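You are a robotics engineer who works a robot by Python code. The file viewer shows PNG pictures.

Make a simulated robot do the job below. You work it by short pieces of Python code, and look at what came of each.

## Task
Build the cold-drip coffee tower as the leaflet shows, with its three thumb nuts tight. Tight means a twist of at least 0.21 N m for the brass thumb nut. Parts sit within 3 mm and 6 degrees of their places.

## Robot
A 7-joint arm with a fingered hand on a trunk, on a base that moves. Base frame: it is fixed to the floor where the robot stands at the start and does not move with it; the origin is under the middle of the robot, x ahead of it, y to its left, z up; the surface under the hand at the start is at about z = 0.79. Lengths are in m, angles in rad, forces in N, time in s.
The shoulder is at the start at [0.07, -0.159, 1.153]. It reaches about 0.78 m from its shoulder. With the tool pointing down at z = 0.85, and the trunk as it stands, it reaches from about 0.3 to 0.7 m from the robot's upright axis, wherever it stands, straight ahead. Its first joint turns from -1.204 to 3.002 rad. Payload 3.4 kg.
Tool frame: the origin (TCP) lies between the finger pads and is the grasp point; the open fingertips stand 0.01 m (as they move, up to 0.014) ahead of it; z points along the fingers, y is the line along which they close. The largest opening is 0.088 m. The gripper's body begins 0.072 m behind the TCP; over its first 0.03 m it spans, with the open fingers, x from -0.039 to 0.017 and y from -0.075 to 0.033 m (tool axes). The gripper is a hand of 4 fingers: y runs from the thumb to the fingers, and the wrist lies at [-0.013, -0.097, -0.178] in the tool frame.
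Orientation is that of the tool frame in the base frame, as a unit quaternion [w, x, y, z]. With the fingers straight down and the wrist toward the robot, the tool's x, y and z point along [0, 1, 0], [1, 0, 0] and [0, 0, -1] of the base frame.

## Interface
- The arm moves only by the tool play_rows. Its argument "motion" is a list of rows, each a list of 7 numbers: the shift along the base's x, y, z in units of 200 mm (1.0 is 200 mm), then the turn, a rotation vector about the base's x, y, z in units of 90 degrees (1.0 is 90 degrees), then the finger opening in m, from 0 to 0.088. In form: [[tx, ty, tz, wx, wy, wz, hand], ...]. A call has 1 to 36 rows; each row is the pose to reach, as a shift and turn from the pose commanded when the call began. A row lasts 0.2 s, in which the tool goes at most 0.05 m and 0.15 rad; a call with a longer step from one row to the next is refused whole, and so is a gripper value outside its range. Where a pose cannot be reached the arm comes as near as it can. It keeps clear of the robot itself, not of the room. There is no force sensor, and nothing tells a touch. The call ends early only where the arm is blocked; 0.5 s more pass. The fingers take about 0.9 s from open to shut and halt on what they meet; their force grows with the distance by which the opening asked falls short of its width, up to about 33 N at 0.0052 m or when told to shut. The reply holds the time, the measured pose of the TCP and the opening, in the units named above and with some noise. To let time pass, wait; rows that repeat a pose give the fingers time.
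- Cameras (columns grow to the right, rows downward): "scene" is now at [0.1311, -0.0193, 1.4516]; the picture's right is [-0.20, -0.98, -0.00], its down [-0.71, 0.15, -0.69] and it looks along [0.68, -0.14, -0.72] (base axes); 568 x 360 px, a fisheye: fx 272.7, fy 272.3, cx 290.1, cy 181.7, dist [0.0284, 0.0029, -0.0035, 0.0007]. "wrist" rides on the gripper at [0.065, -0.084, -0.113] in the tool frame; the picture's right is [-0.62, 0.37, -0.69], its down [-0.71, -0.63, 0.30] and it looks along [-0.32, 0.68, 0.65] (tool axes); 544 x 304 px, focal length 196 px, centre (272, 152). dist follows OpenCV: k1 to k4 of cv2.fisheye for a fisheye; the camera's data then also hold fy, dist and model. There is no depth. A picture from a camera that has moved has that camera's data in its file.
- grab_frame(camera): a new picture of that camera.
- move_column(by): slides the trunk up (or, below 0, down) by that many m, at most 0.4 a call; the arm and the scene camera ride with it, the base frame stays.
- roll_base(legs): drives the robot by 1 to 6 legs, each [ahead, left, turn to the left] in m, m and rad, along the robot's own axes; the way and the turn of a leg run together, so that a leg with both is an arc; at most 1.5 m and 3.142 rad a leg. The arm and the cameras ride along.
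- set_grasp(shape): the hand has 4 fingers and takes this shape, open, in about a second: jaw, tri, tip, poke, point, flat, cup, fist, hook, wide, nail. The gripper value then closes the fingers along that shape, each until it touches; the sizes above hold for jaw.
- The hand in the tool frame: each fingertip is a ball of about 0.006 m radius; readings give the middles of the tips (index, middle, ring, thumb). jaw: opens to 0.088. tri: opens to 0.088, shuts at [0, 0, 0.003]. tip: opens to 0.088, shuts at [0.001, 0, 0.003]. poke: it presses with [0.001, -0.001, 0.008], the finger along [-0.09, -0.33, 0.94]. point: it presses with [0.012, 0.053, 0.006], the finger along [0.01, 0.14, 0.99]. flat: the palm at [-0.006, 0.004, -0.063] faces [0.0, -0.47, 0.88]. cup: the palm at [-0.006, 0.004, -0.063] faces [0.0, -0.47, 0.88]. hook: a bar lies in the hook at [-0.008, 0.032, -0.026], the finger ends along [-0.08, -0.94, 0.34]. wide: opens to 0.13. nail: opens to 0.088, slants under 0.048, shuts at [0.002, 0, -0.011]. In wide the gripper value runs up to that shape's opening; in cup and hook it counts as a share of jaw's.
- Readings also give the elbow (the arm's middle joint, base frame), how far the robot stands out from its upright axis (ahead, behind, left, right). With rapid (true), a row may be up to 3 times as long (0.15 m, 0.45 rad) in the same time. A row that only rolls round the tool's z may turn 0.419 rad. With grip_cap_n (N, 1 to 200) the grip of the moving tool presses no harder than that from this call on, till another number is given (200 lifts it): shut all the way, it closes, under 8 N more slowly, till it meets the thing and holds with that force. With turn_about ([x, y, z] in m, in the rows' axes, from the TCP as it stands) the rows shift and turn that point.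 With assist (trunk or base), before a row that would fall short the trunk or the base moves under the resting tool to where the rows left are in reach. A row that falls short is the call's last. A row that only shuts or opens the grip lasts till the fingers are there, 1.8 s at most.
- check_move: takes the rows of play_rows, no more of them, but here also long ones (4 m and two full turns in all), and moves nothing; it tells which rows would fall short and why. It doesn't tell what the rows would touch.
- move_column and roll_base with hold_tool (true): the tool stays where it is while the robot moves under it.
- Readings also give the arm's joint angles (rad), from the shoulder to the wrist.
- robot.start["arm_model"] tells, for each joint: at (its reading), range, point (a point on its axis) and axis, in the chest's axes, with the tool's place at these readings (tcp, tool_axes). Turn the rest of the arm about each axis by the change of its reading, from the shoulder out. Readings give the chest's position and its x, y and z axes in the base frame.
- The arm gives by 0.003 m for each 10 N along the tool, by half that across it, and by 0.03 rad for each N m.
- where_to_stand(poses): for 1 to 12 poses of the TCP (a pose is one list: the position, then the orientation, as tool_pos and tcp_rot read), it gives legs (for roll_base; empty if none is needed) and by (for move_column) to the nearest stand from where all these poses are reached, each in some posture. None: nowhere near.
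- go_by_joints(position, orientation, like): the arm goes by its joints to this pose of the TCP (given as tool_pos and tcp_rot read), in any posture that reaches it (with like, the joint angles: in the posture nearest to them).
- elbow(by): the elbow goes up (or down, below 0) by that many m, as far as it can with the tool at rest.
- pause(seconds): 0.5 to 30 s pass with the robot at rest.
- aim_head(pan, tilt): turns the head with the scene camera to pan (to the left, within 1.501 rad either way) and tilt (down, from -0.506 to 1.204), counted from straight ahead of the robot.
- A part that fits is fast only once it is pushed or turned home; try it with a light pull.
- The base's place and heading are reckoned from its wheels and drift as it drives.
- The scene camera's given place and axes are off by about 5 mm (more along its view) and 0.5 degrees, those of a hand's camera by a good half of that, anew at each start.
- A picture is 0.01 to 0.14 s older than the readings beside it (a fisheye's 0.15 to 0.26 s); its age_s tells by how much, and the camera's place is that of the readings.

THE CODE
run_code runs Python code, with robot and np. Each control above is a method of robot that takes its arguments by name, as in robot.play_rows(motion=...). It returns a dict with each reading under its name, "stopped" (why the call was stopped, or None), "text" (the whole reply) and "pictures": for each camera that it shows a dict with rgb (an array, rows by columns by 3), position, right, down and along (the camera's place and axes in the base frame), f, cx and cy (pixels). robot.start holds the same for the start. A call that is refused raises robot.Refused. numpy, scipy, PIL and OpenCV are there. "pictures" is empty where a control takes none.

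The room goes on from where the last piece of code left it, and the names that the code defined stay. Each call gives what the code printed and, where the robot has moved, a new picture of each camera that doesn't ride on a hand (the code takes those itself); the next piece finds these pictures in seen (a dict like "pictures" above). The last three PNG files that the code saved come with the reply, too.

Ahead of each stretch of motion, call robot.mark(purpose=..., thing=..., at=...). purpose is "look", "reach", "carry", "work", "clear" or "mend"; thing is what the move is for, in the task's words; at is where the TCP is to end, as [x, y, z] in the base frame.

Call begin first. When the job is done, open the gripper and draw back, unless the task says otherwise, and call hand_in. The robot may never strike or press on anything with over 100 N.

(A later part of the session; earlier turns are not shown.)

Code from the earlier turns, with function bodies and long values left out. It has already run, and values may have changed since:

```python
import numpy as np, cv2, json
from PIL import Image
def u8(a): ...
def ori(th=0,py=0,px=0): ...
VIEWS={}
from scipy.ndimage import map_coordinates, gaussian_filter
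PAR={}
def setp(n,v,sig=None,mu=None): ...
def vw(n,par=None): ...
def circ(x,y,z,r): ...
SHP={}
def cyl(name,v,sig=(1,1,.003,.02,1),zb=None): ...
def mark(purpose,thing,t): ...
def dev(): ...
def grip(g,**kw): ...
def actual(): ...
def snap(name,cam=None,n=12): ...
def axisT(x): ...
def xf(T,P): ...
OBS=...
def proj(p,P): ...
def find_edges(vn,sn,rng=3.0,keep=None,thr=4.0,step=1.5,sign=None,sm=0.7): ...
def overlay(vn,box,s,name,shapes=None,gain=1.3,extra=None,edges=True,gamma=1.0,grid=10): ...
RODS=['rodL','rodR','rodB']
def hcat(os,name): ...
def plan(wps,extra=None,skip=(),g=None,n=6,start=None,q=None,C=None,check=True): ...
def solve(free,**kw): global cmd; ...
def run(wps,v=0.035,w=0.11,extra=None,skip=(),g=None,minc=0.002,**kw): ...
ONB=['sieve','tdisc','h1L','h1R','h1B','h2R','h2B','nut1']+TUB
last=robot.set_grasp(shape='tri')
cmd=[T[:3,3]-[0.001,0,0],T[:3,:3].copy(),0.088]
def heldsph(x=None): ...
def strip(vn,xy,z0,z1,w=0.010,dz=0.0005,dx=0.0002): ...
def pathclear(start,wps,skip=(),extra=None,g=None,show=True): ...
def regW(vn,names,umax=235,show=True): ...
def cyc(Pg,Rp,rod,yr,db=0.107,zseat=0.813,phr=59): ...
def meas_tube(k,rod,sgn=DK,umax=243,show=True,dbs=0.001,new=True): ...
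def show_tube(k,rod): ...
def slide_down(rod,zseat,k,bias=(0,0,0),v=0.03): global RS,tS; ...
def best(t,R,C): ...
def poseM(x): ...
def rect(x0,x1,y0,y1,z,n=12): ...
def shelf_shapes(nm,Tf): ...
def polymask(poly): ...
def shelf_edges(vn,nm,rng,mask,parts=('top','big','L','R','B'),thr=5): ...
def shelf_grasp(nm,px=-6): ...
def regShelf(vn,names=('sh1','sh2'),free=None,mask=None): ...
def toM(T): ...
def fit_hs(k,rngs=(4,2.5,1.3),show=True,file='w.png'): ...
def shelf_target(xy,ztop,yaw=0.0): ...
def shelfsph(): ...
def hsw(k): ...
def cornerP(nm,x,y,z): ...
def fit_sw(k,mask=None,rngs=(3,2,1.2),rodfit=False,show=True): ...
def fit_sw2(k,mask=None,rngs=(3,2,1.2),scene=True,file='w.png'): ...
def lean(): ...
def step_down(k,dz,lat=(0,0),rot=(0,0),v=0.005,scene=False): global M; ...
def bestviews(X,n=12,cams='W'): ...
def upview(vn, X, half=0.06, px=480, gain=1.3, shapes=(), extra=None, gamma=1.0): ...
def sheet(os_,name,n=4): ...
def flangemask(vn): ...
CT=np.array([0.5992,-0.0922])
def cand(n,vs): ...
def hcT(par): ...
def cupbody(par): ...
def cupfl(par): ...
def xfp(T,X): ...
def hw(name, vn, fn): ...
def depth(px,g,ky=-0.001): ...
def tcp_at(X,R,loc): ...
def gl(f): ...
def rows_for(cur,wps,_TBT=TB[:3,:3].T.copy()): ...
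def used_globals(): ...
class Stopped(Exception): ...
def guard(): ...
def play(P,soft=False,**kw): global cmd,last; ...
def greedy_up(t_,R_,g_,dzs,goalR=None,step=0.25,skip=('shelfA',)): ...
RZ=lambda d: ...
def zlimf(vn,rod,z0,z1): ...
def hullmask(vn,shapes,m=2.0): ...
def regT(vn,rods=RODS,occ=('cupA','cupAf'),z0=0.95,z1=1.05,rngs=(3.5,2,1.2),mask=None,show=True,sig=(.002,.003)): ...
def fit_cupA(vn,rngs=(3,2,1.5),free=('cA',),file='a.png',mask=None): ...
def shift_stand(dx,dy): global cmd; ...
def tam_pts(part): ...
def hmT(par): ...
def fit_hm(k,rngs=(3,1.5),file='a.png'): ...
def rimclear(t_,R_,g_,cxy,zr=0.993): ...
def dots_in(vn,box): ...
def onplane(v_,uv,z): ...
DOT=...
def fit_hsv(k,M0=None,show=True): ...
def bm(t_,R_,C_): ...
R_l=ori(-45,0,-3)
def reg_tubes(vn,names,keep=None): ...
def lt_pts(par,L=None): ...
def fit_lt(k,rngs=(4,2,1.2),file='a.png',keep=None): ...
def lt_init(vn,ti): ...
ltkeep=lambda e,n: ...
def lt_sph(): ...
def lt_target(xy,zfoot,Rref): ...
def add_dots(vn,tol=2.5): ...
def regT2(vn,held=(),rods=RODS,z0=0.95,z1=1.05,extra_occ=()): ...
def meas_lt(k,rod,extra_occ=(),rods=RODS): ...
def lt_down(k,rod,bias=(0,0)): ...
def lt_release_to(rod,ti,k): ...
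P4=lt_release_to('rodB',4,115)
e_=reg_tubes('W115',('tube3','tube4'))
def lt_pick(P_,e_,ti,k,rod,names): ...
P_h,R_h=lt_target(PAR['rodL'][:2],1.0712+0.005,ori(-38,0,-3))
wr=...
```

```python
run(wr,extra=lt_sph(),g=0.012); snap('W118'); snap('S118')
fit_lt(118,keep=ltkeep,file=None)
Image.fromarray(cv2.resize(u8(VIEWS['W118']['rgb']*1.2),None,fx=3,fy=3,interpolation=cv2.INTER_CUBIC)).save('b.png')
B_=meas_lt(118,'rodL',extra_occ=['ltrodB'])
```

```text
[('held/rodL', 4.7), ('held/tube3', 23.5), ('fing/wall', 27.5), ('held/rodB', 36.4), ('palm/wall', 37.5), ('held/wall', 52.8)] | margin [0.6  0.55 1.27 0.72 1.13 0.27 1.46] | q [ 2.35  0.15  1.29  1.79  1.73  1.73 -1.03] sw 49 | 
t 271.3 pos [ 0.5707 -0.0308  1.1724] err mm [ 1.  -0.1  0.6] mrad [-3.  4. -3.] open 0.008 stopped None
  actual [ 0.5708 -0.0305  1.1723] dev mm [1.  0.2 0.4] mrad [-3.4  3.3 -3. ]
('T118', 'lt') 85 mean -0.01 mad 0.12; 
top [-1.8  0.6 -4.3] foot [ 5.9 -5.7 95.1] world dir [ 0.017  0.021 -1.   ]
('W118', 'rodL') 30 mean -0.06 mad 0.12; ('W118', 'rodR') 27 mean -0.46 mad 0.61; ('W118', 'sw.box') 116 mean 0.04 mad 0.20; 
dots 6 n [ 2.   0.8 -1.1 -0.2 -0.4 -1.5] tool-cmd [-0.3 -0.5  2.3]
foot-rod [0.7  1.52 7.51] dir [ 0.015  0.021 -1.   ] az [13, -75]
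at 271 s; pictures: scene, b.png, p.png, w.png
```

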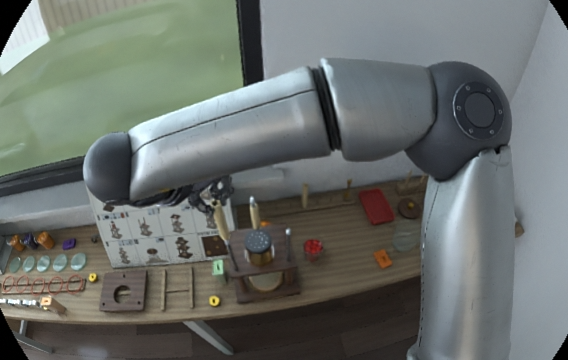

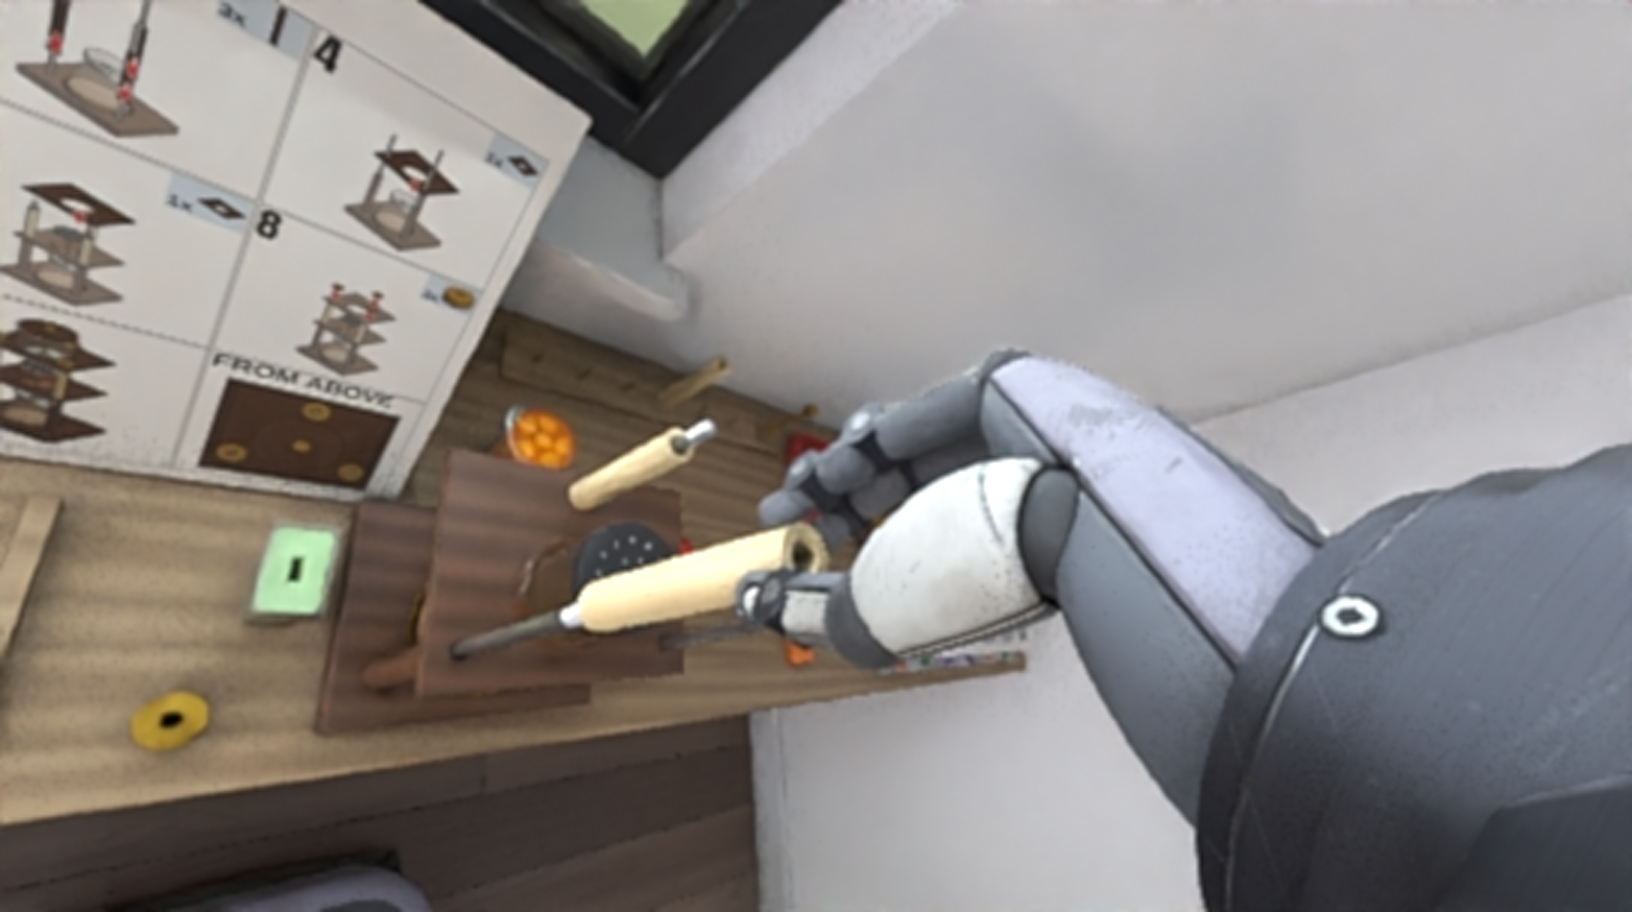

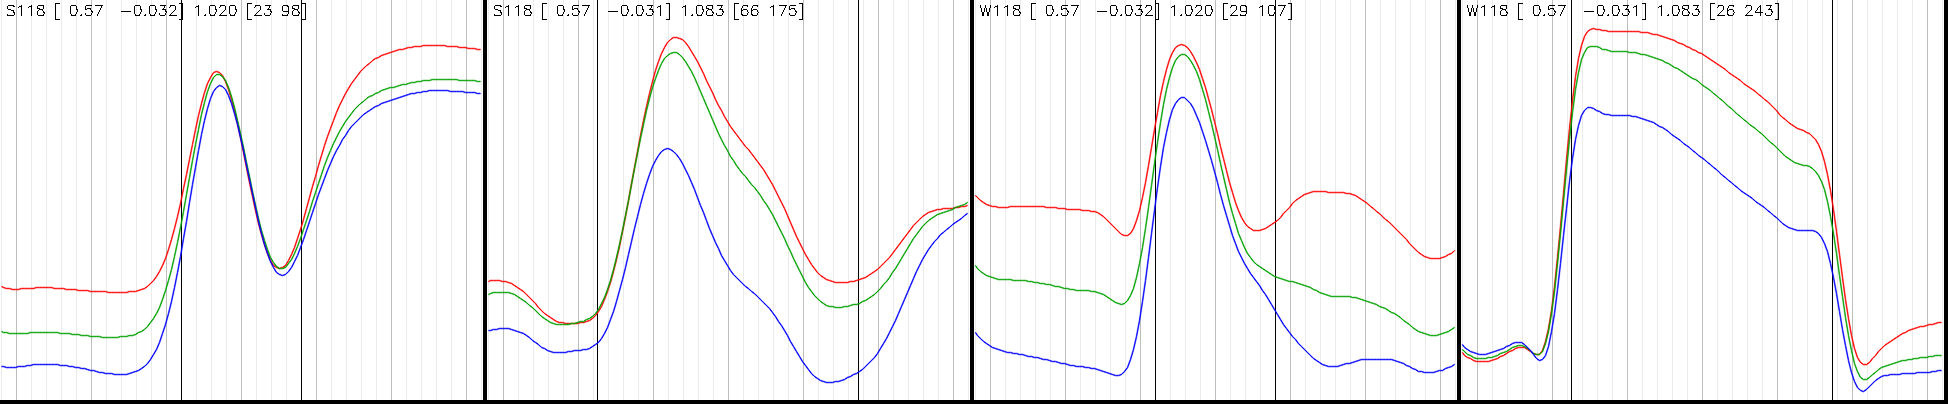

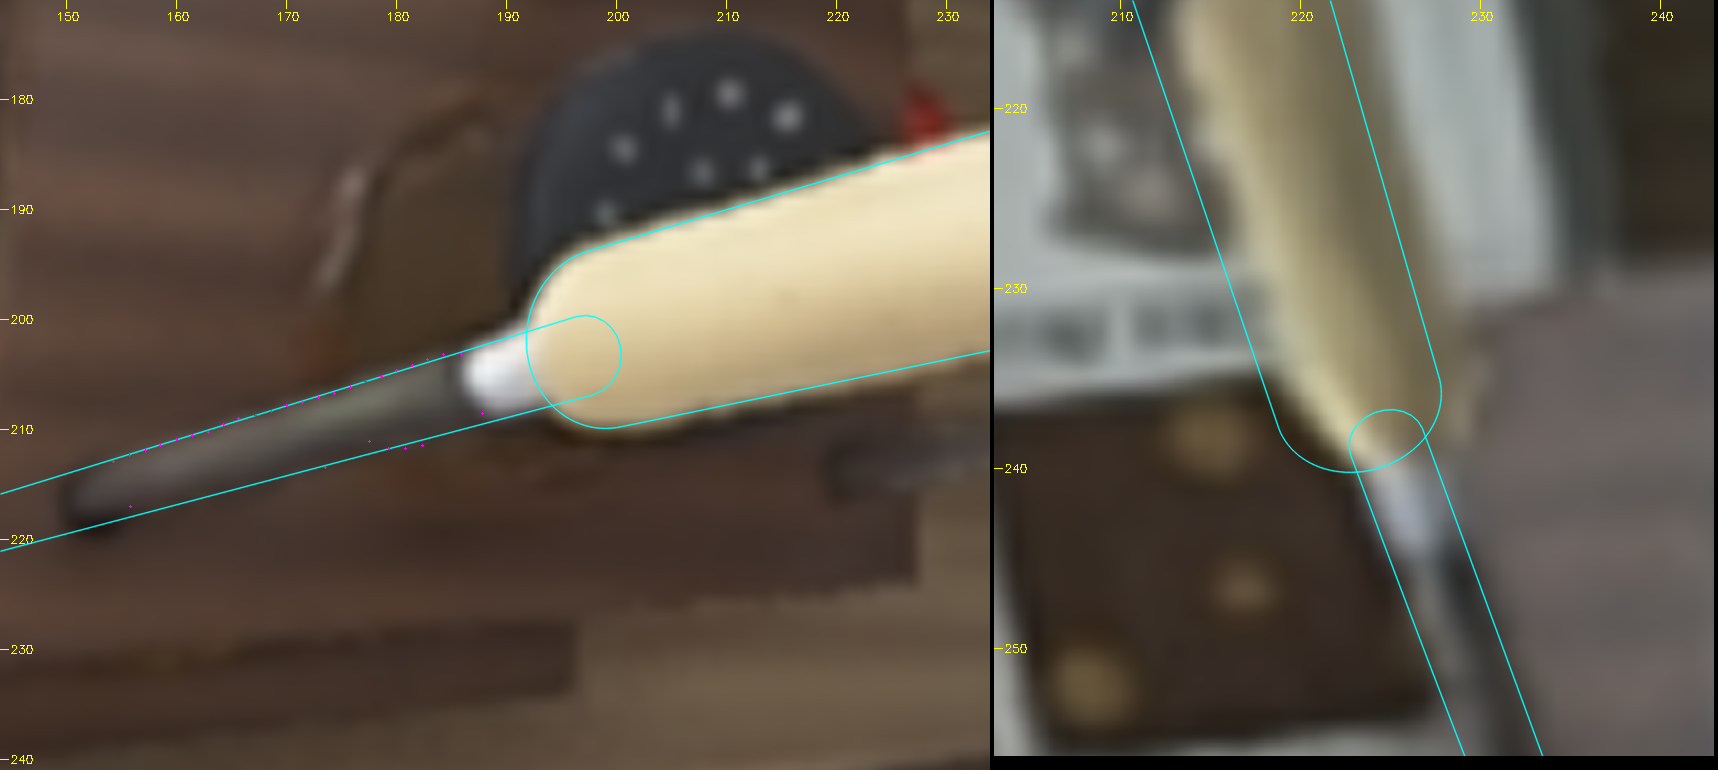

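```python
import time
print({k_:VIEWS[k_].get('age_s') for k_ in('S111','S118','W118')})
time.sleep(0.6)
r_=robot.grab_frame(camera='scene'); print(r_['text'][:300]); print(r_['pictures']['scene'].keys())
snap('W119'); snap('S119'); print(last['time'])
fit_lt(119,keep=ltkeep,file=None)
B_=meas_lt(119,'rodL',extra_occ=['ltrodB'])
```

```text
{'S111': 0.221, 'S118': 0.224, 'W118': 0.021}
taken
dict_keys(['position', 'right', 'down', 'along', 'f', 'cx', 'cy', 'fy', 'dist', 'model', 'age_s', 'rgb'])
271.3
('T119', 'lt') 85 mean 0.02 mad 0.09; 
top [-2.1  0.3 -4.4] foot [ 6.2 -6.  94.9] world dir [ 0.021  0.027 -0.999]
('W119', 'rodL') 31 mean -0.12 mad 0.14; ('W119', 'rodR') 27 mean -0.36 mad 0.75; ('W119', 'sw.box') 117 mean 0.04 mad 0.17; 
dots 5 n [ 2.   1.  -1.1  0.5 -0.6 -1.9] tool-cmd [-0.4 -0.5  2.2]
foot-rod [0.71 1.93 7.58] dir [ 0.02   0.027 -0.999] az [13, -75]
at 271 s; pictures: p.png, w.png
```

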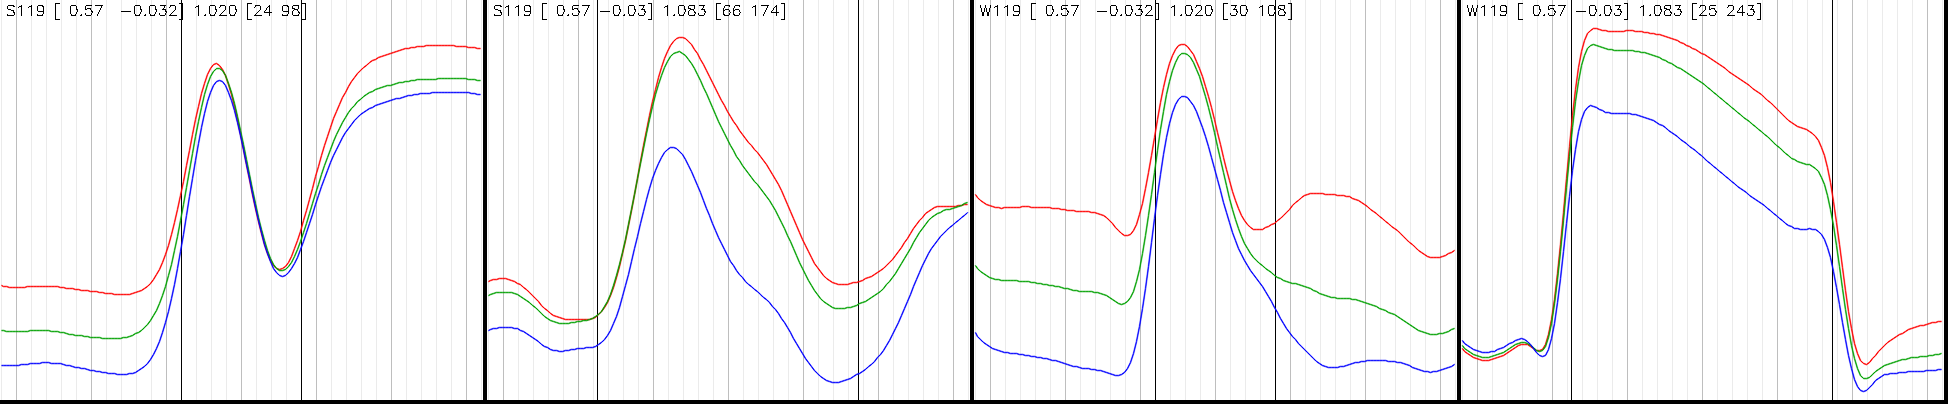

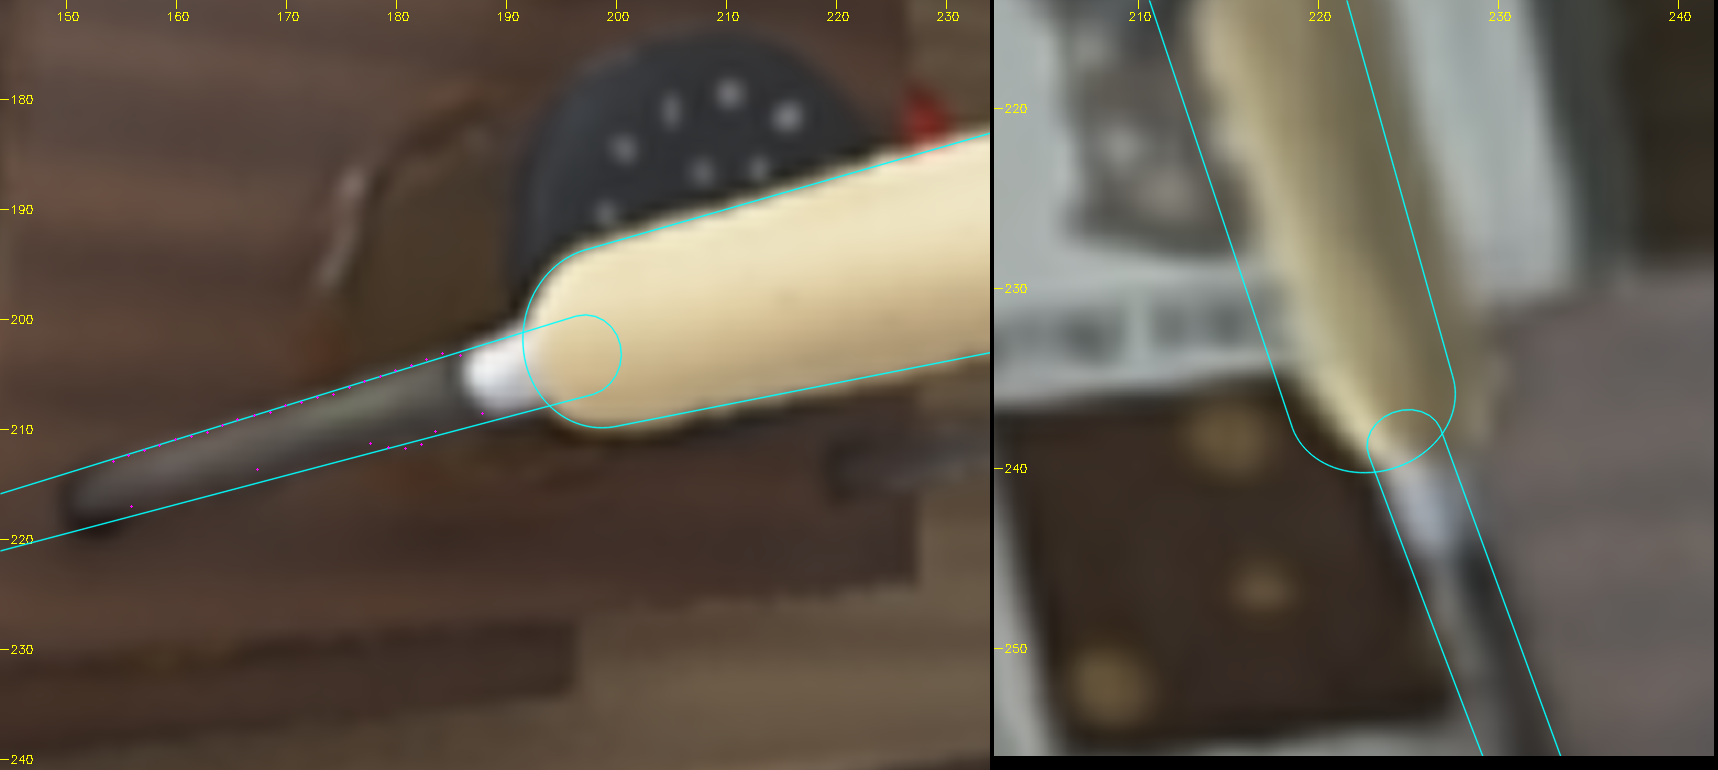

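```python
t_=cmd[0]+[-0.0008,-0.0012,-0.003]
play([(t_,cmd[1],0.0),(t_,cmd[1],0.0)]); dev(); snap('W120'); snap('S120'); print(last['fingertips'])
fit_lt(120,keep=ltkeep,file=None)
B_=meas_lt(120,'rodL',extra_occ=['ltrodB'])
```

```text
t 272.5 pos [ 0.5688 -0.0314  1.1706] err mm [-0.2  0.5  1.8] mrad [-2.  3. -3.] open 0.008 stopped None
  actual [ 0.5686 -0.0318  1.1698] dev mm [-0.3  0.1  1. ] mrad [-1.6  3.3 -3. ]
[[0.0069, 0.0093, 0.0028], [-0.0082, 0.011, 0.0037], [-0.0214, -0.0046, -0.0528], [-0.0002, -0.0138, 0.0028]]
('T120', 'lt') 84 mean -0.01 mad 0.11; 
top [-2.3  0.1 -4.6] foot [ 6.6 -6.1 94.7] world dir [ 0.025  0.033 -0.999]
('W120', 'rodL') 39 mean -0.20 mad 0.20; ('W120', 'rodR') 22 mean 0.18 mad 0.43; ('W120', 'sw.box') 120 mean 0.04 mad 0.20; 
dots 6 n [ 2.   0.9 -1.2  0.8 -0.8 -3.3] tool-cmd [-1.6 -0.5  2.9]
foot-rod [-1.38  1.24  5.39] dir [ 0.023  0.032 -0.999] az [13, -74]
at 273 s; pictures: scene, p.png, w.png
```

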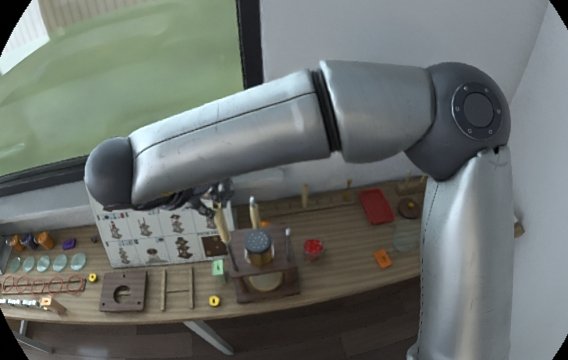

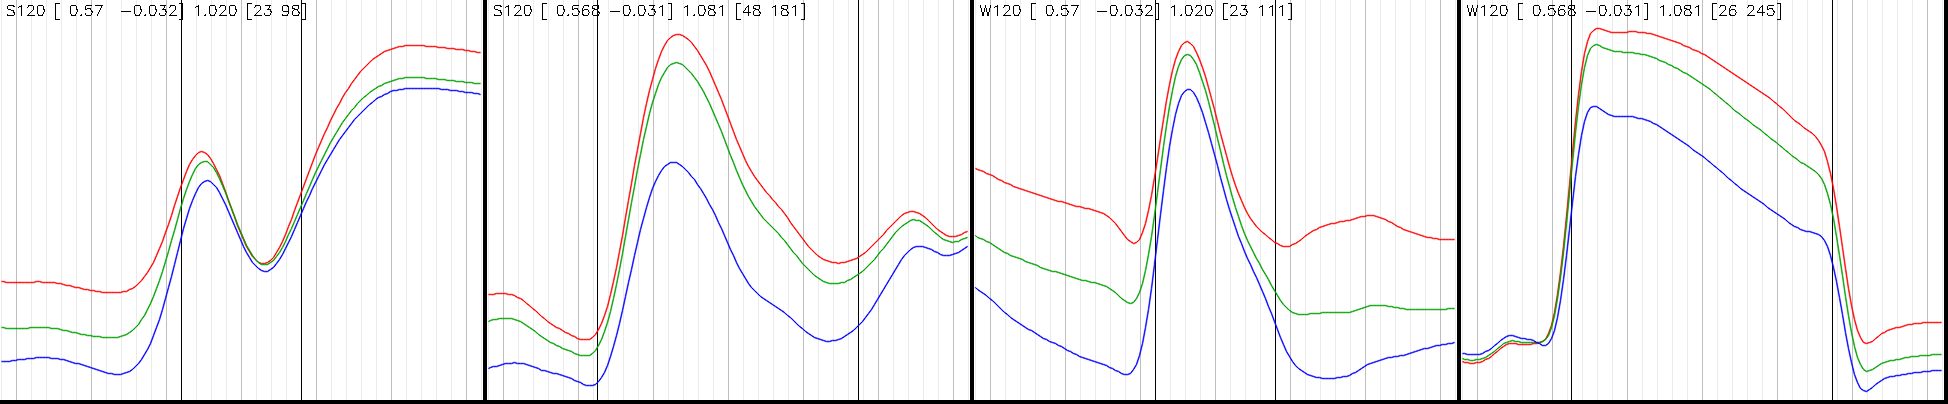

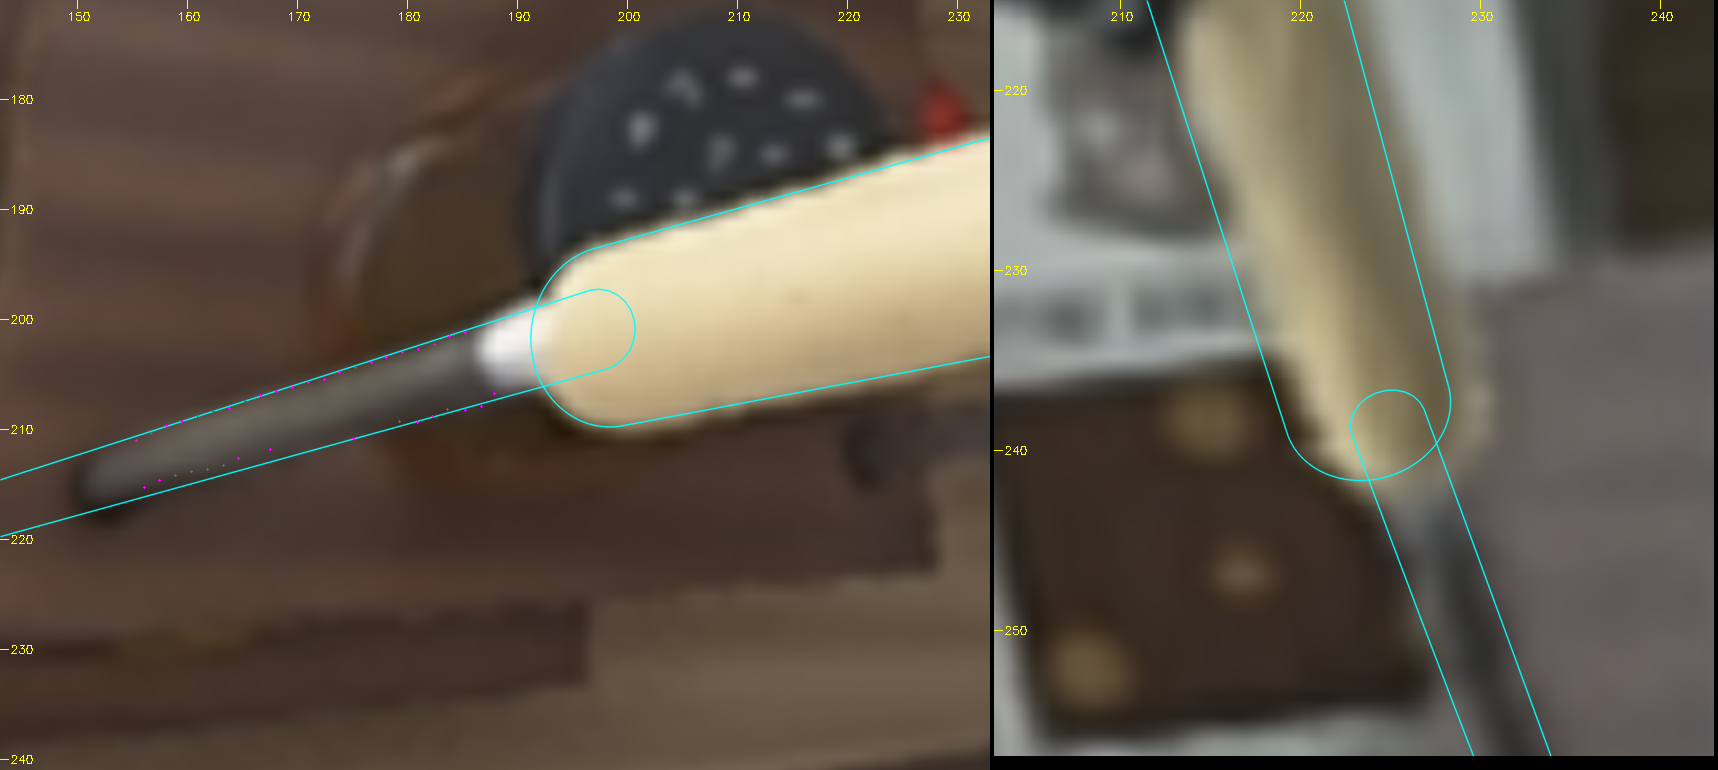

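```python
setp('zthr',[1.055],[.003])
for rd in RODS: SHP['thr'+rd]=([rd,'zthr'],lambda par,rd=rd:np.r_[circ(*par[rd][:2],par['zthr'][0],0.0038),circ(*par[rd][:2],1.0705,0.0038)])
def thr_edges(vn,rd,rng=2.5):
    v_=vw(vn); a_,b_=proj(v_,np.r_[PAR[rd][:2],1.05]),proj(v_,np.r_[PAR[rd][:2],1.07]); d_=(a_-b_)/np.linalg.norm(a_-b_)
    return find_edges(vn,'thr'+rd,rng,sign=(-1,-1,-1),thr=25,step=0.7,sm=0.3,keep=lambda e,n:n@d_>0.75)
for v_,rd in(('W86','rodL'),('W90','rodL'),('W99','rodL'),('W104','rodL'),('W106','rodL'),('W95','rodL'),('W111','rodB'),('W111','rodR'),('W120','rodL'),('W120','rodB')):
    if v_ in('W86','W90'): continue
    n_=thr_edges(v_,rd,4); PAR['zthr'][:]=1.055
    if n_: solve(['zthr'],views=[v_],shapes=['thr'+rd],show=False)
    print(v_,rd,n_,PAR['zthr'].round(4)); PAR['zthr'][:]=1.055
overlay('W120',(130,120,260,240),11,'a.png',shapes=['ltrodB','rodB','thrrodB','thrrodL','sw.box','sw.L','svA'],gain=1.2,extra=xf(poseM(PAR['svA']),DOT));
```

```text
W99 rodL 15 [1.0566]
W104 rodL 22 [1.0557]
W106 rodL 12 [1.0595]
W95 rodL 14 [1.0557]
W111 rodB 7 [1.0559]
W111 rodR 9 [1.0549]
W120 rodL 7 [1.0547]
W120 rodB 6 [1.0591]
at 273 s; pictures: a.png
```

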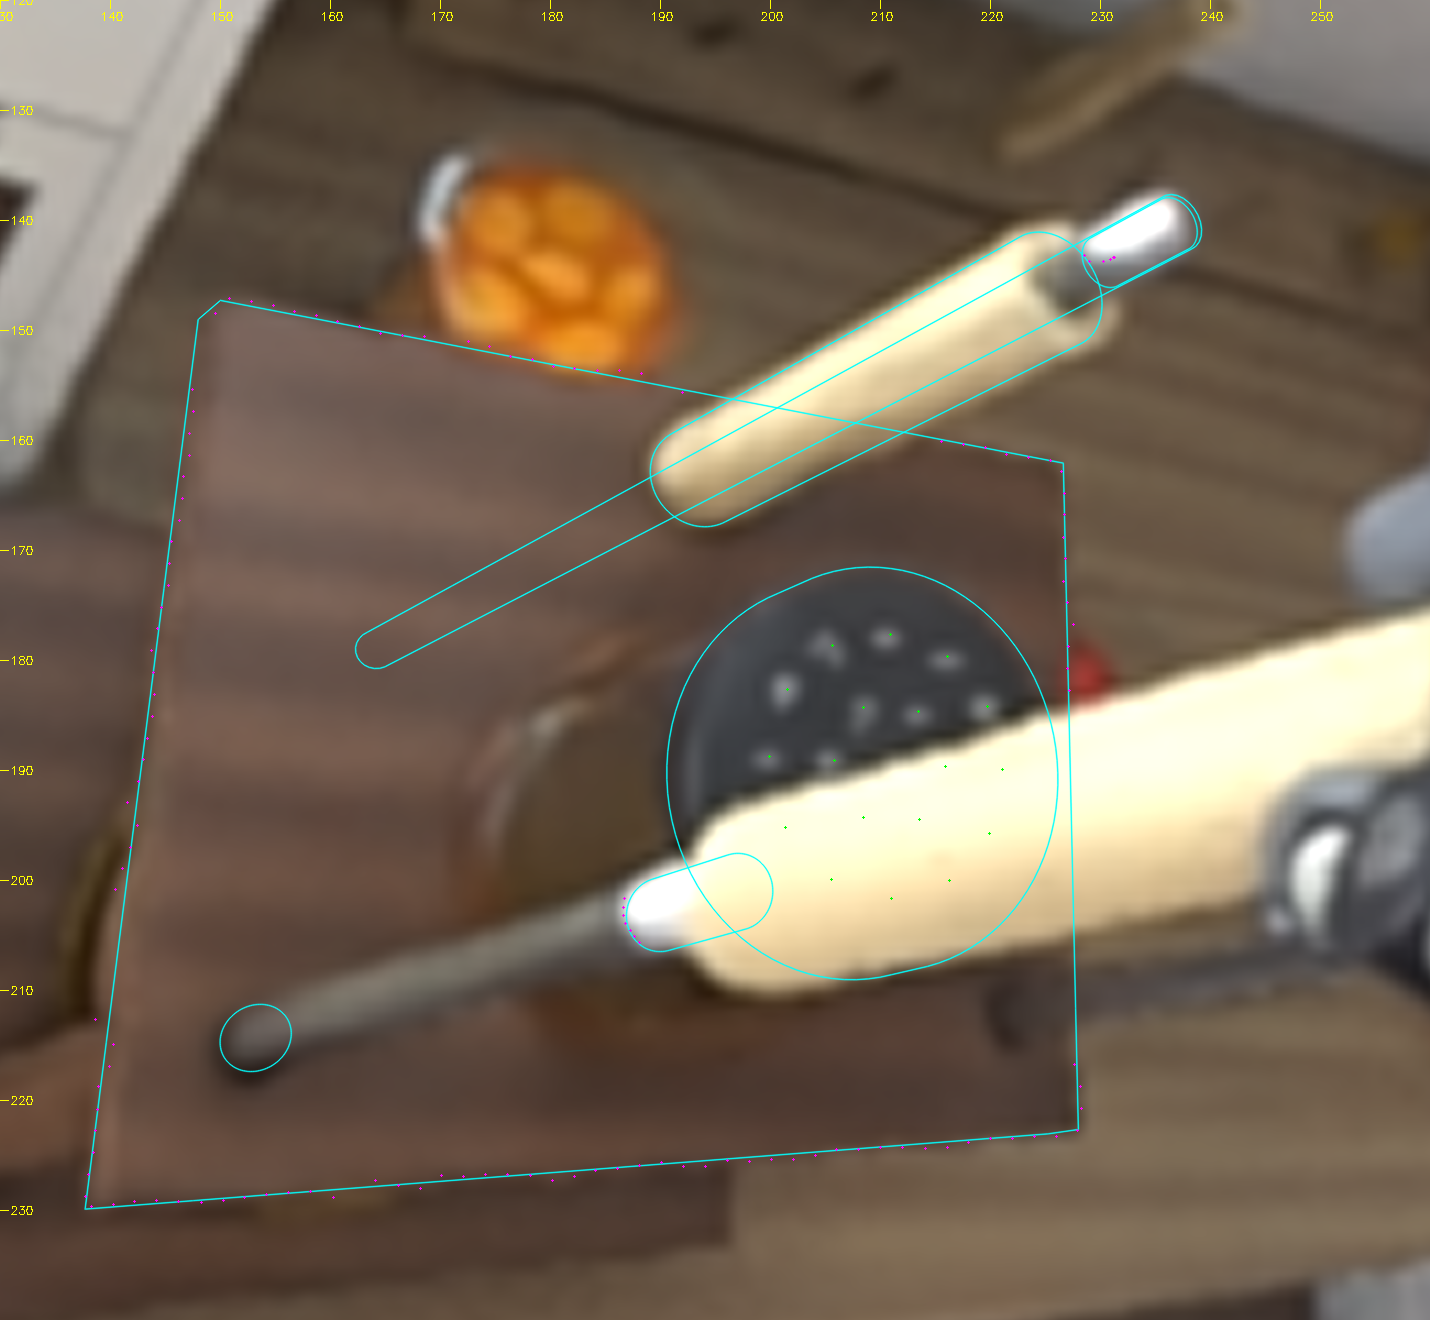

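```python
def lat_tube(sn,xy,z0,z1):
    im,ok,az,dist=strip(sn,xy,z0,z1,w=0.018); p_=im.mean(0); x=np.arange(-0.018,0.018+1e-9,0.0002)*1000
    y=(p_[:,0]+p_[:,1])/2/(p_[:,2]+1); return x,y
def edges_half(x,y):
    i0=np.argmax(gaussian_filter(y,10)); pk=np.median(y[max(0,i0-20):i0+20]); bl=y[:15].mean(); br=y[-15:].mean()
    il=np.nonzero(y>(pk+bl)/2)[0]; ir=np.nonzero(y>(pk+br)/2)[0]; return x[il[0]],x[ir[-1]]
for sn,rd in(('S111','rodB'),('S120','rodL')):
    for z0 in(1.080,1.09,1.10,1.115):
        x,y=lat_tube(sn,PAR[rd][:2],z0,z0+0.01); l_,r_=edges_half(x,y); print(sn,z0,round(l_,1),round(r_,1),'centre %.1f'%((l_+r_)/2))
os_=[]
for sn,rd in(('S111','rodB'),('S107','rodL'),('S115','rodL'),('S120','rodL')):
    im,ok,az,dist=strip(sn,PAR[rd][:2],0.96,1.13,w=0.02,dz=0.0002,dx=0.0001); o=u8(im*1.3).copy()
    for xx in(-8.7,-4,0,4,8.7): cv2.line(o,(int(200+xx*10),0),(int(200+xx*10),850),(0,255,255) if xx else (255,0,255),1)
    cv2.line(o,(0,int((1.13-1.0712)/0.0002)),(400,int((1.13-1.0712)/0.0002)),(0,255,0),1); os_.append(o)
hcat(os_,'a.png')
```

```text
S111 1.08 -9.2 9.0 centre -0.1
S111 1.09 -9.0 9.4 centre 0.2
S111 1.1 -9.0 9.4 centre 0.2
S111 1.115 -8.2 8.0 centre -0.1
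S120 1.08 -18.0 7.4 centre -5.3
S120 1.09 -7.4 8.8 centre 0.7
S120 1.1 -7.2 9.4 centre 1.1
S120 1.115 -7.6 9.6 centre 1.0
at 273 s; pictures: a.png
```

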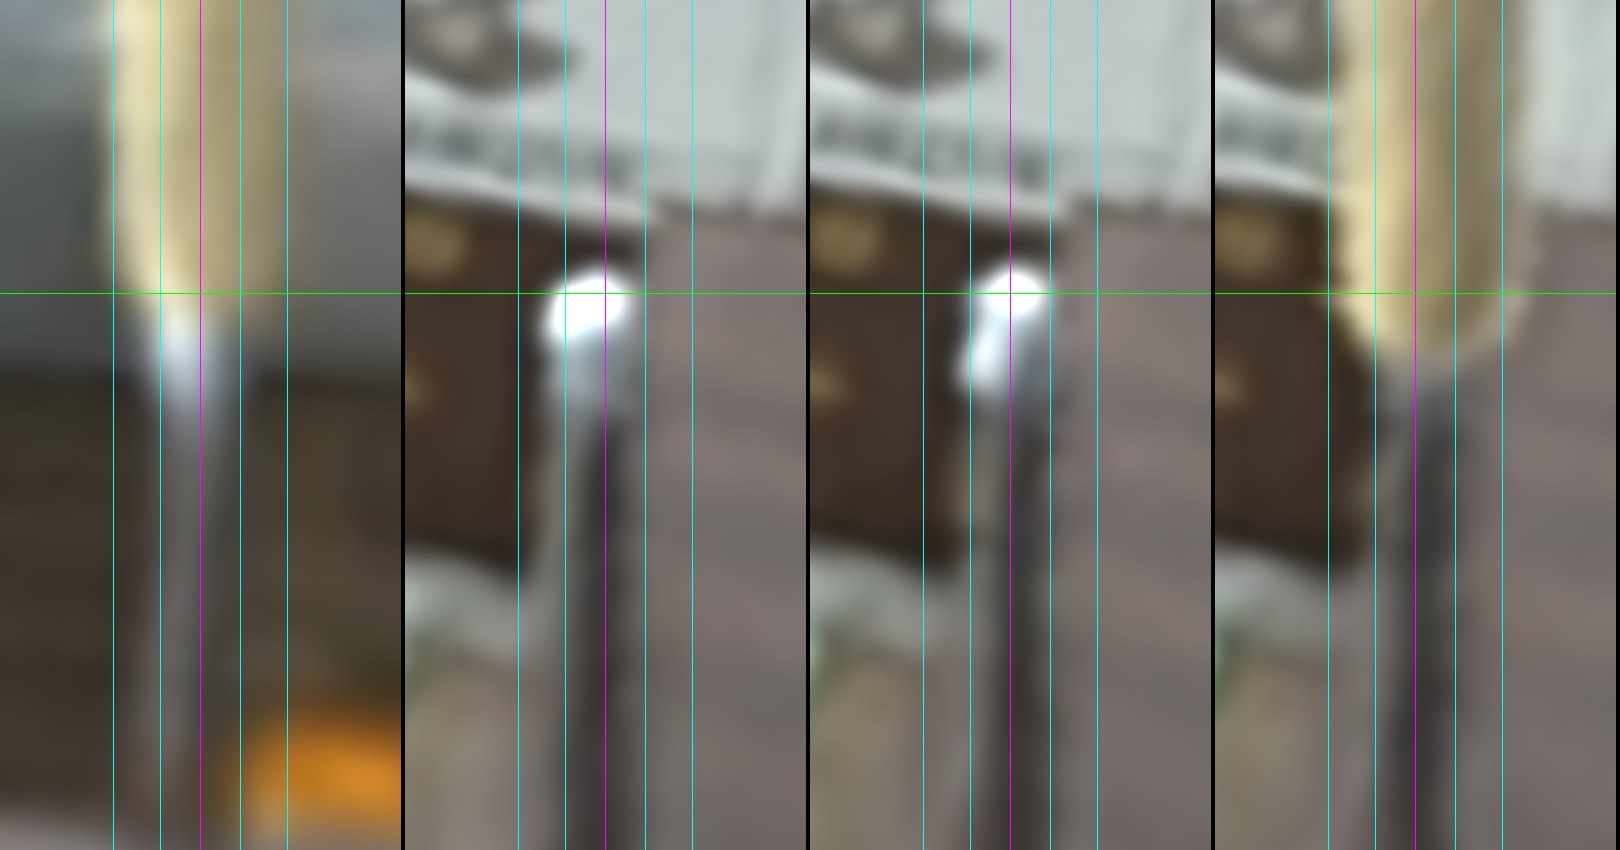

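```python
t_=cmd[0]+[0.0004,0.0014,0]
play([(t_+[0,0,dz_],cmd[1],0.0) for dz_ in(0,-0.002,-0.005,-0.008,-0.011)]); dev(); snap('W121'); print(last['fingertips'])
fit_lt(121,keep=ltkeep,file=None); hcat([overlay(v_,(180,150,290,240),9,None,shapes=['lt'],gain=1.0) for v_ in('T120','T121')],'a.png')
```

```text
t 274.0 pos [ 0.5706 -0.0309  1.1576] err mm [ 1.3 -0.4 -0.2] mrad [-5.  3. -1.] open 0.0101 stopped None
  actual [ 0.57   -0.0309  1.1571] dev mm [ 0.7 -0.4 -0.8] mrad [-3.8  3.2 -1.7]
[[0.0069, 0.0093, 0.0028], [-0.0068, 0.0106, 0.0033], [-0.0214, -0.0046, -0.0528], [0.0009, -0.0144, 0.0027]]
('T121', 'lt') 86 mean 0.00 mad 0.12; 
top [-1.9  0.4 -4.4] foot [ 5.6 -5.1 95. ] world dir [ 0.021  0.015 -1.   ]
at 274 s; pictures: scene, a.png
```

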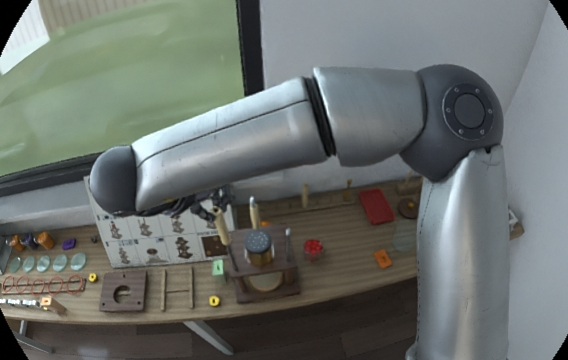

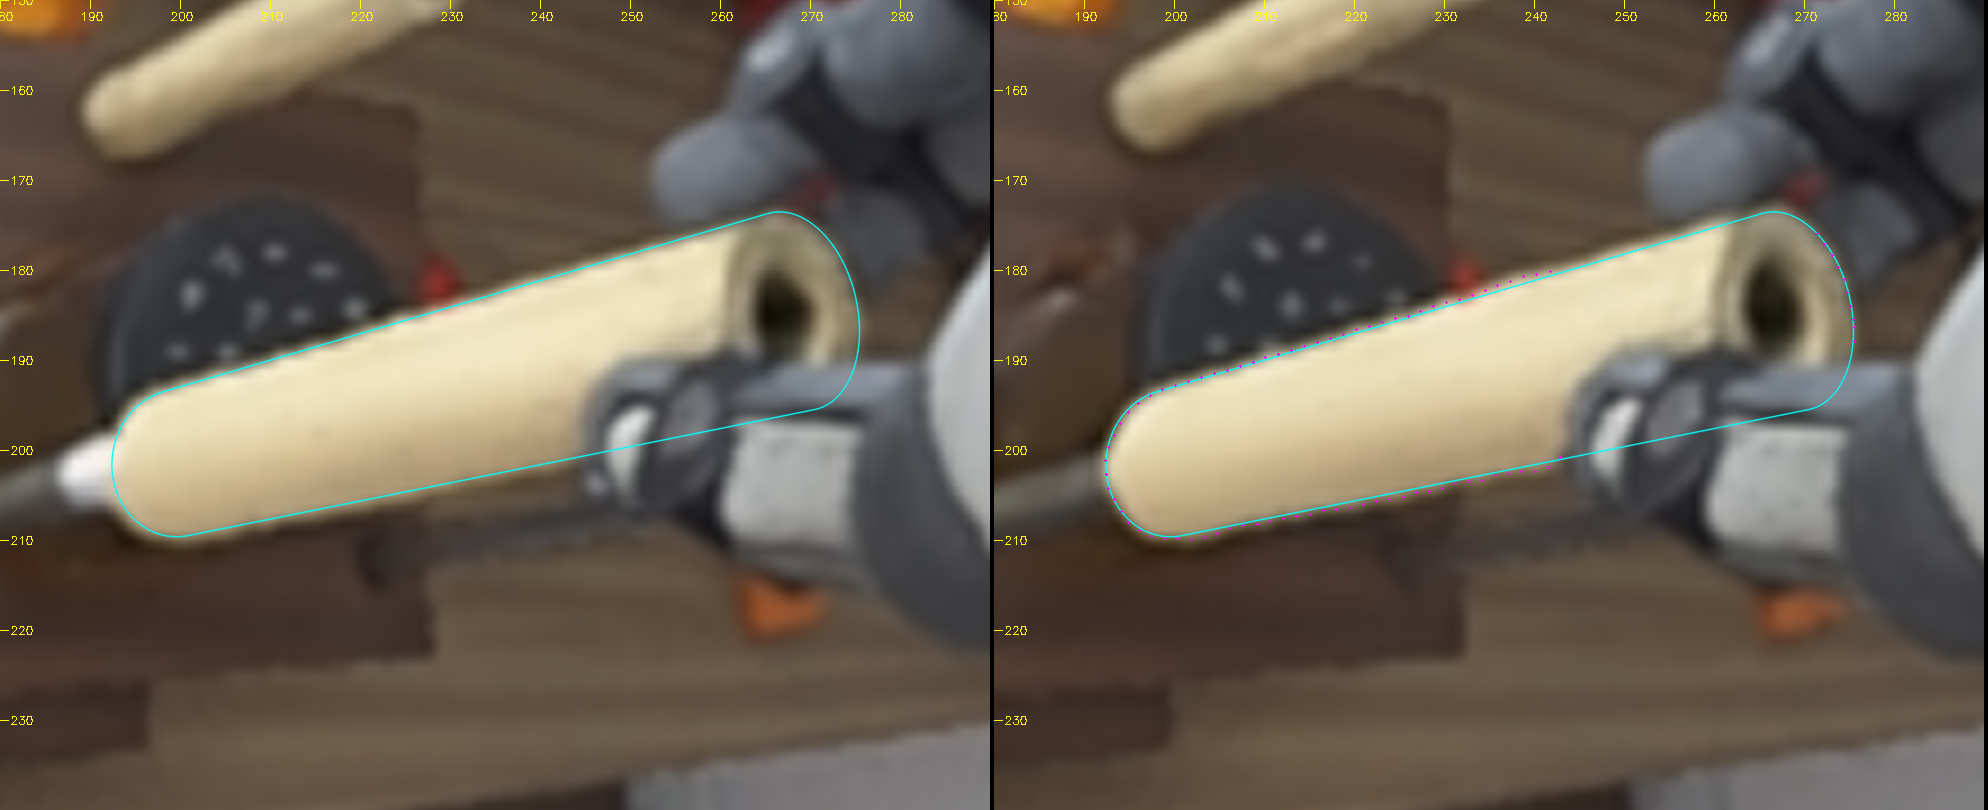

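```python
def lt_bias(rod):
    T_=actual(); b_=xf(T_@axisT(PAR['lt']),[0,0,0.0999])[:2]-PAR[rod][:2]; print('bias',(b_*1000).round(1)); return b_*0.7
ok_=lt_down(122,'rodL',lt_bias('rodL'))
hcat([overlay(v_,(180,140,305,240),7,None,shapes=['lt'],gain=1.0) for v_ in('T122','T123') if v_ in VIEWS],'a.png')
```

```text
bias [1.7 1.2]
[ 0.57159302 -0.02974415  1.03916168]
[('fing/rodB', 86.1), ('fing/cupA', 97.9), ('fing/ltrodB', 99.8), ('fing/rodR', 103.7), ('thumb/cupA', 104.6), ('thumb/rodB', 113.2)] | margin [0.61 0.5  1.32 0.63 1.13 0.34 2.01] | q [ 2.29  0.1   1.18  1.88  1.67  1.61 -0.9 ] sw 47 | 
t 275.4 pos [ 0.5699 -0.03    1.1062] err mm [-0.6  0.2  0.4] mrad [-2.  5. -3.] open 0.0092 stopped None
  actual [ 0.57   -0.0297  1.1057] dev mm [-0.4  0.5 -0.2] mrad [-1.6  4.2 -3.4]
('T122', 'lt') 86 mean 0.01 mad 0.15; 
top [-2.   0.3 -4.7] foot [ 5.6 -5.5 94.8] world dir [ 0.019  0.02  -1.   ]
[('fing/cupA', 36.1), ('thumb/cupA', 52.4), ('fing/ltrodB', 62.5), ('fing/rodB', 63.6), ('palm/rodB', 82.0), ('fing/rodR', 85.3)] | margin [0.69 0.44 1.39 0.61 1.2  0.41 2.12] | q [ 2.18  0.04  1.08  1.9   1.56  1.52 -0.77] sw 47 | 
t 276.8 pos [ 0.5724 -0.0286  1.0394] err mm [0.8 1.1 0.2] mrad [-4.  1. -1.] open 0.0092 stopped None
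  actual [ 0.5728 -0.0295  1.0392] dev mm [1.2 0.2 0. ] mrad [-3.2  2.  -2.5]
('T123', 'lt') 79 mean 0.03 mad 0.18; 
top [-2.5 -0.  -4.4] foot [ 2.8 -6.5 95.2] world dir [ 0.002  0.004 -1.   ]
[[0.0069, 0.0093, 0.0028], [-0.0082, 0.0097, 0.0034], [-0.0212, -0.0038, -0.053], [-0.0001, -0.0142, 0.0032]]
at 277 s; pictures: scene, a.png
```

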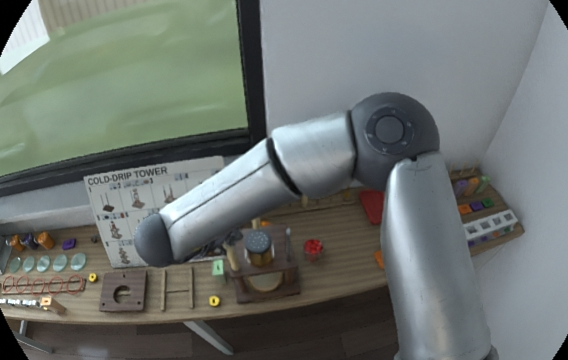

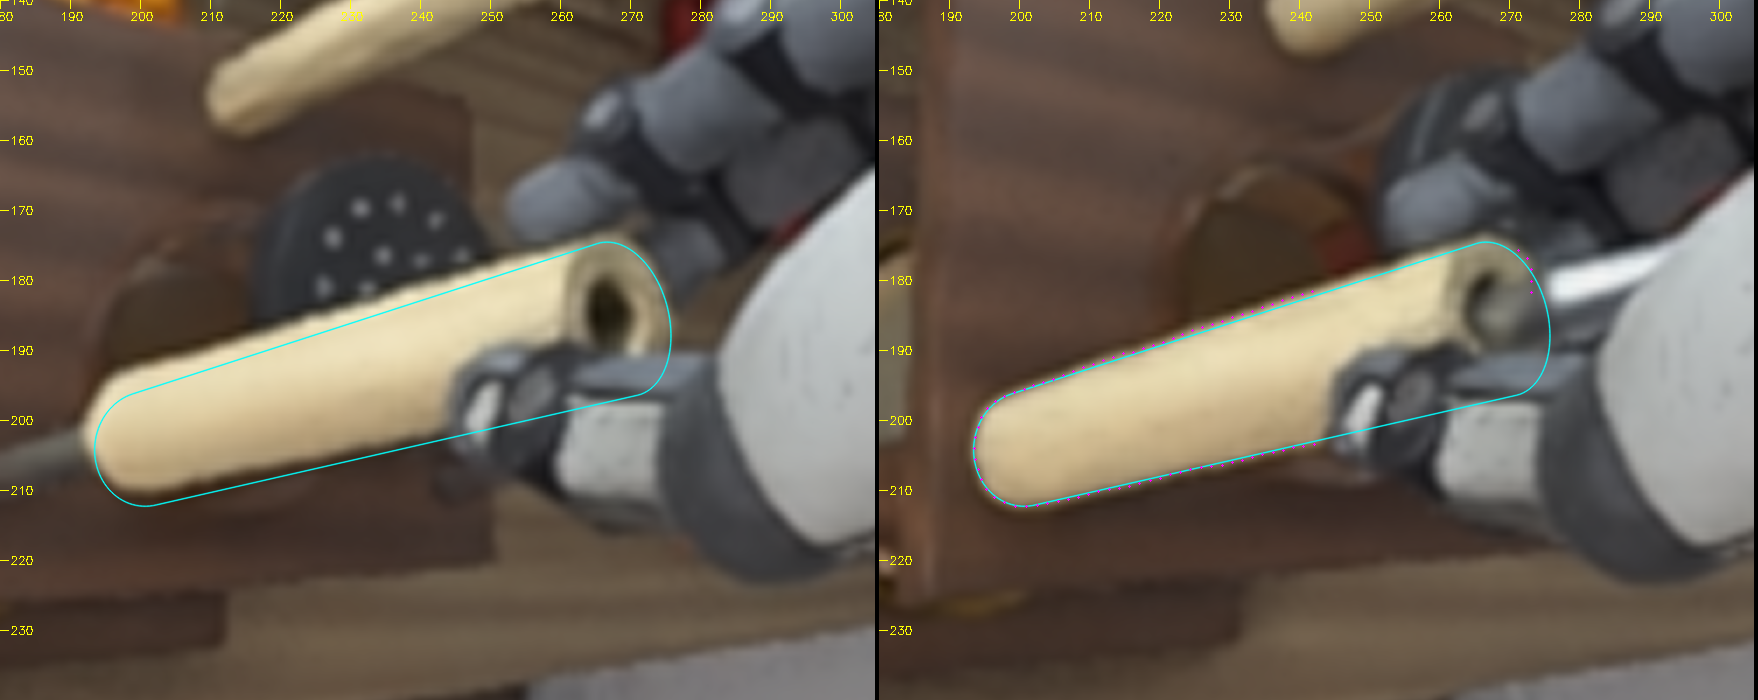

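```python
def lt_release_to(rod,ti,k):
    OBS['lt'+rod]=np.array([*PAR[rod][:2],0.0087,1.043]); cyl('lt'+rod,[*PAR[rod][:2],0.943,1.0429,0.0087],(.0005,.0005,.001,.001,.0003))
    P_=tcp_at([*PAR['tube%d'%ti][:2],0.8906],R_l,[0,0,0.003]); t_=cmd[0].copy()
    wr=[(t_+[0,0,0.035],cmd[1],0.030),(t_+[0.004,-0.004,0.060],R_l,0.030),(np.r_[0.68*t_[:2]+0.32*P_[:2],1.118],R_l,0.030),(P_+[-0.055,0.02,0.175],R_l,0.030),(P_+[-0.004,0.002,0.07],R_l,0.030),(P_+[0,0,0.02],R_l,0.030)]
    pc=pathclear((cmd[0],cmd[1],0.03),wr,skip=('lt'+rod,))
    if min(c_[2] for c_ in pc)<0.006: print('tight'); return None
    mark('clear','light spacer',cmd[0]+[0,0,0.06]); grip(0.030)
    mark('reach','light spacer',P_); run(wr,skip=('lt'+rod,)); snap('W%d'%k); snap('S%d'%k)
    return P_
P3=lt_release_to('rodL',3,124)
e_=reg_tubes('W124',('tube3',))
hcat([overlay('W124',(120,120,310,260),6,None,shapes=['tube3']),upview('S124',[*CT,1.0],0.10,840,shapes=['ltrodB','ltrodL'])],'a.png')
```

```text
[('fing/rodL', 6), ('thumb/rodL', 10), ('thumb/rodL', 16), ('thumb/rodL', 25), ('thumb/rodL', 35), ('fing/rodB', 39), ('fing/rodB', 38), ('thumb/rodB', 38), ('thumb/rodB', 36), ('thumb/rodB', 44), ('thumb/rodB', 58), ('thumb/rodB', 77), ('thumb/rodB', 97), ('fing/wall', 95), ('fing/wall', 79), ('fing/wall', 63), ('fing/wall', 48), ('fing/wall', 36), ('fing/wall', 26), ('fing/wall', 19), ('fing/wall', 14), ('fing/wall', 11), ('fing/wall', 10)]
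t 278.2 pos [ 0.5724 -0.0294  1.0395] err mm [0.8 0.3 0.3] mrad [-3.  7. -3.] open 0.0281 stopped None
[('fing/rodL', 6.0), ('thumb/rodL', 9.8), ('fing/wall', 10.4), ('thumb/tube3', 11.7), ('fing/tube3', 13.7), ('palm/wall', 23.2)] | margin [0.69 0.45 1.41 0.61 1.17 0.4  1.49] | q [ 1.63  0.24  0.84  0.83  1.34  1.   -1.51] sw 51 | 
t 282.6 pos [ 0.83   -0.257   0.9126] err mm [-1.1 -1.8 -1. ] mrad [-0.  2.  4.] open 0.028 stopped None
  actual [ 0.8304 -0.2569  0.912 ] dev mm [-0.8 -1.6 -1.6] mrad [-0.9  1.1  2.3]
('W124', 'tube3') 91 mean 0.05 mad 0.14; 
n [-0.3 -0.4 -1.5  1.2 -0.8  1.7] tool-cmd [-0.5 -0.1 -0.8]
at 283 s; pictures: scene, a.png
```

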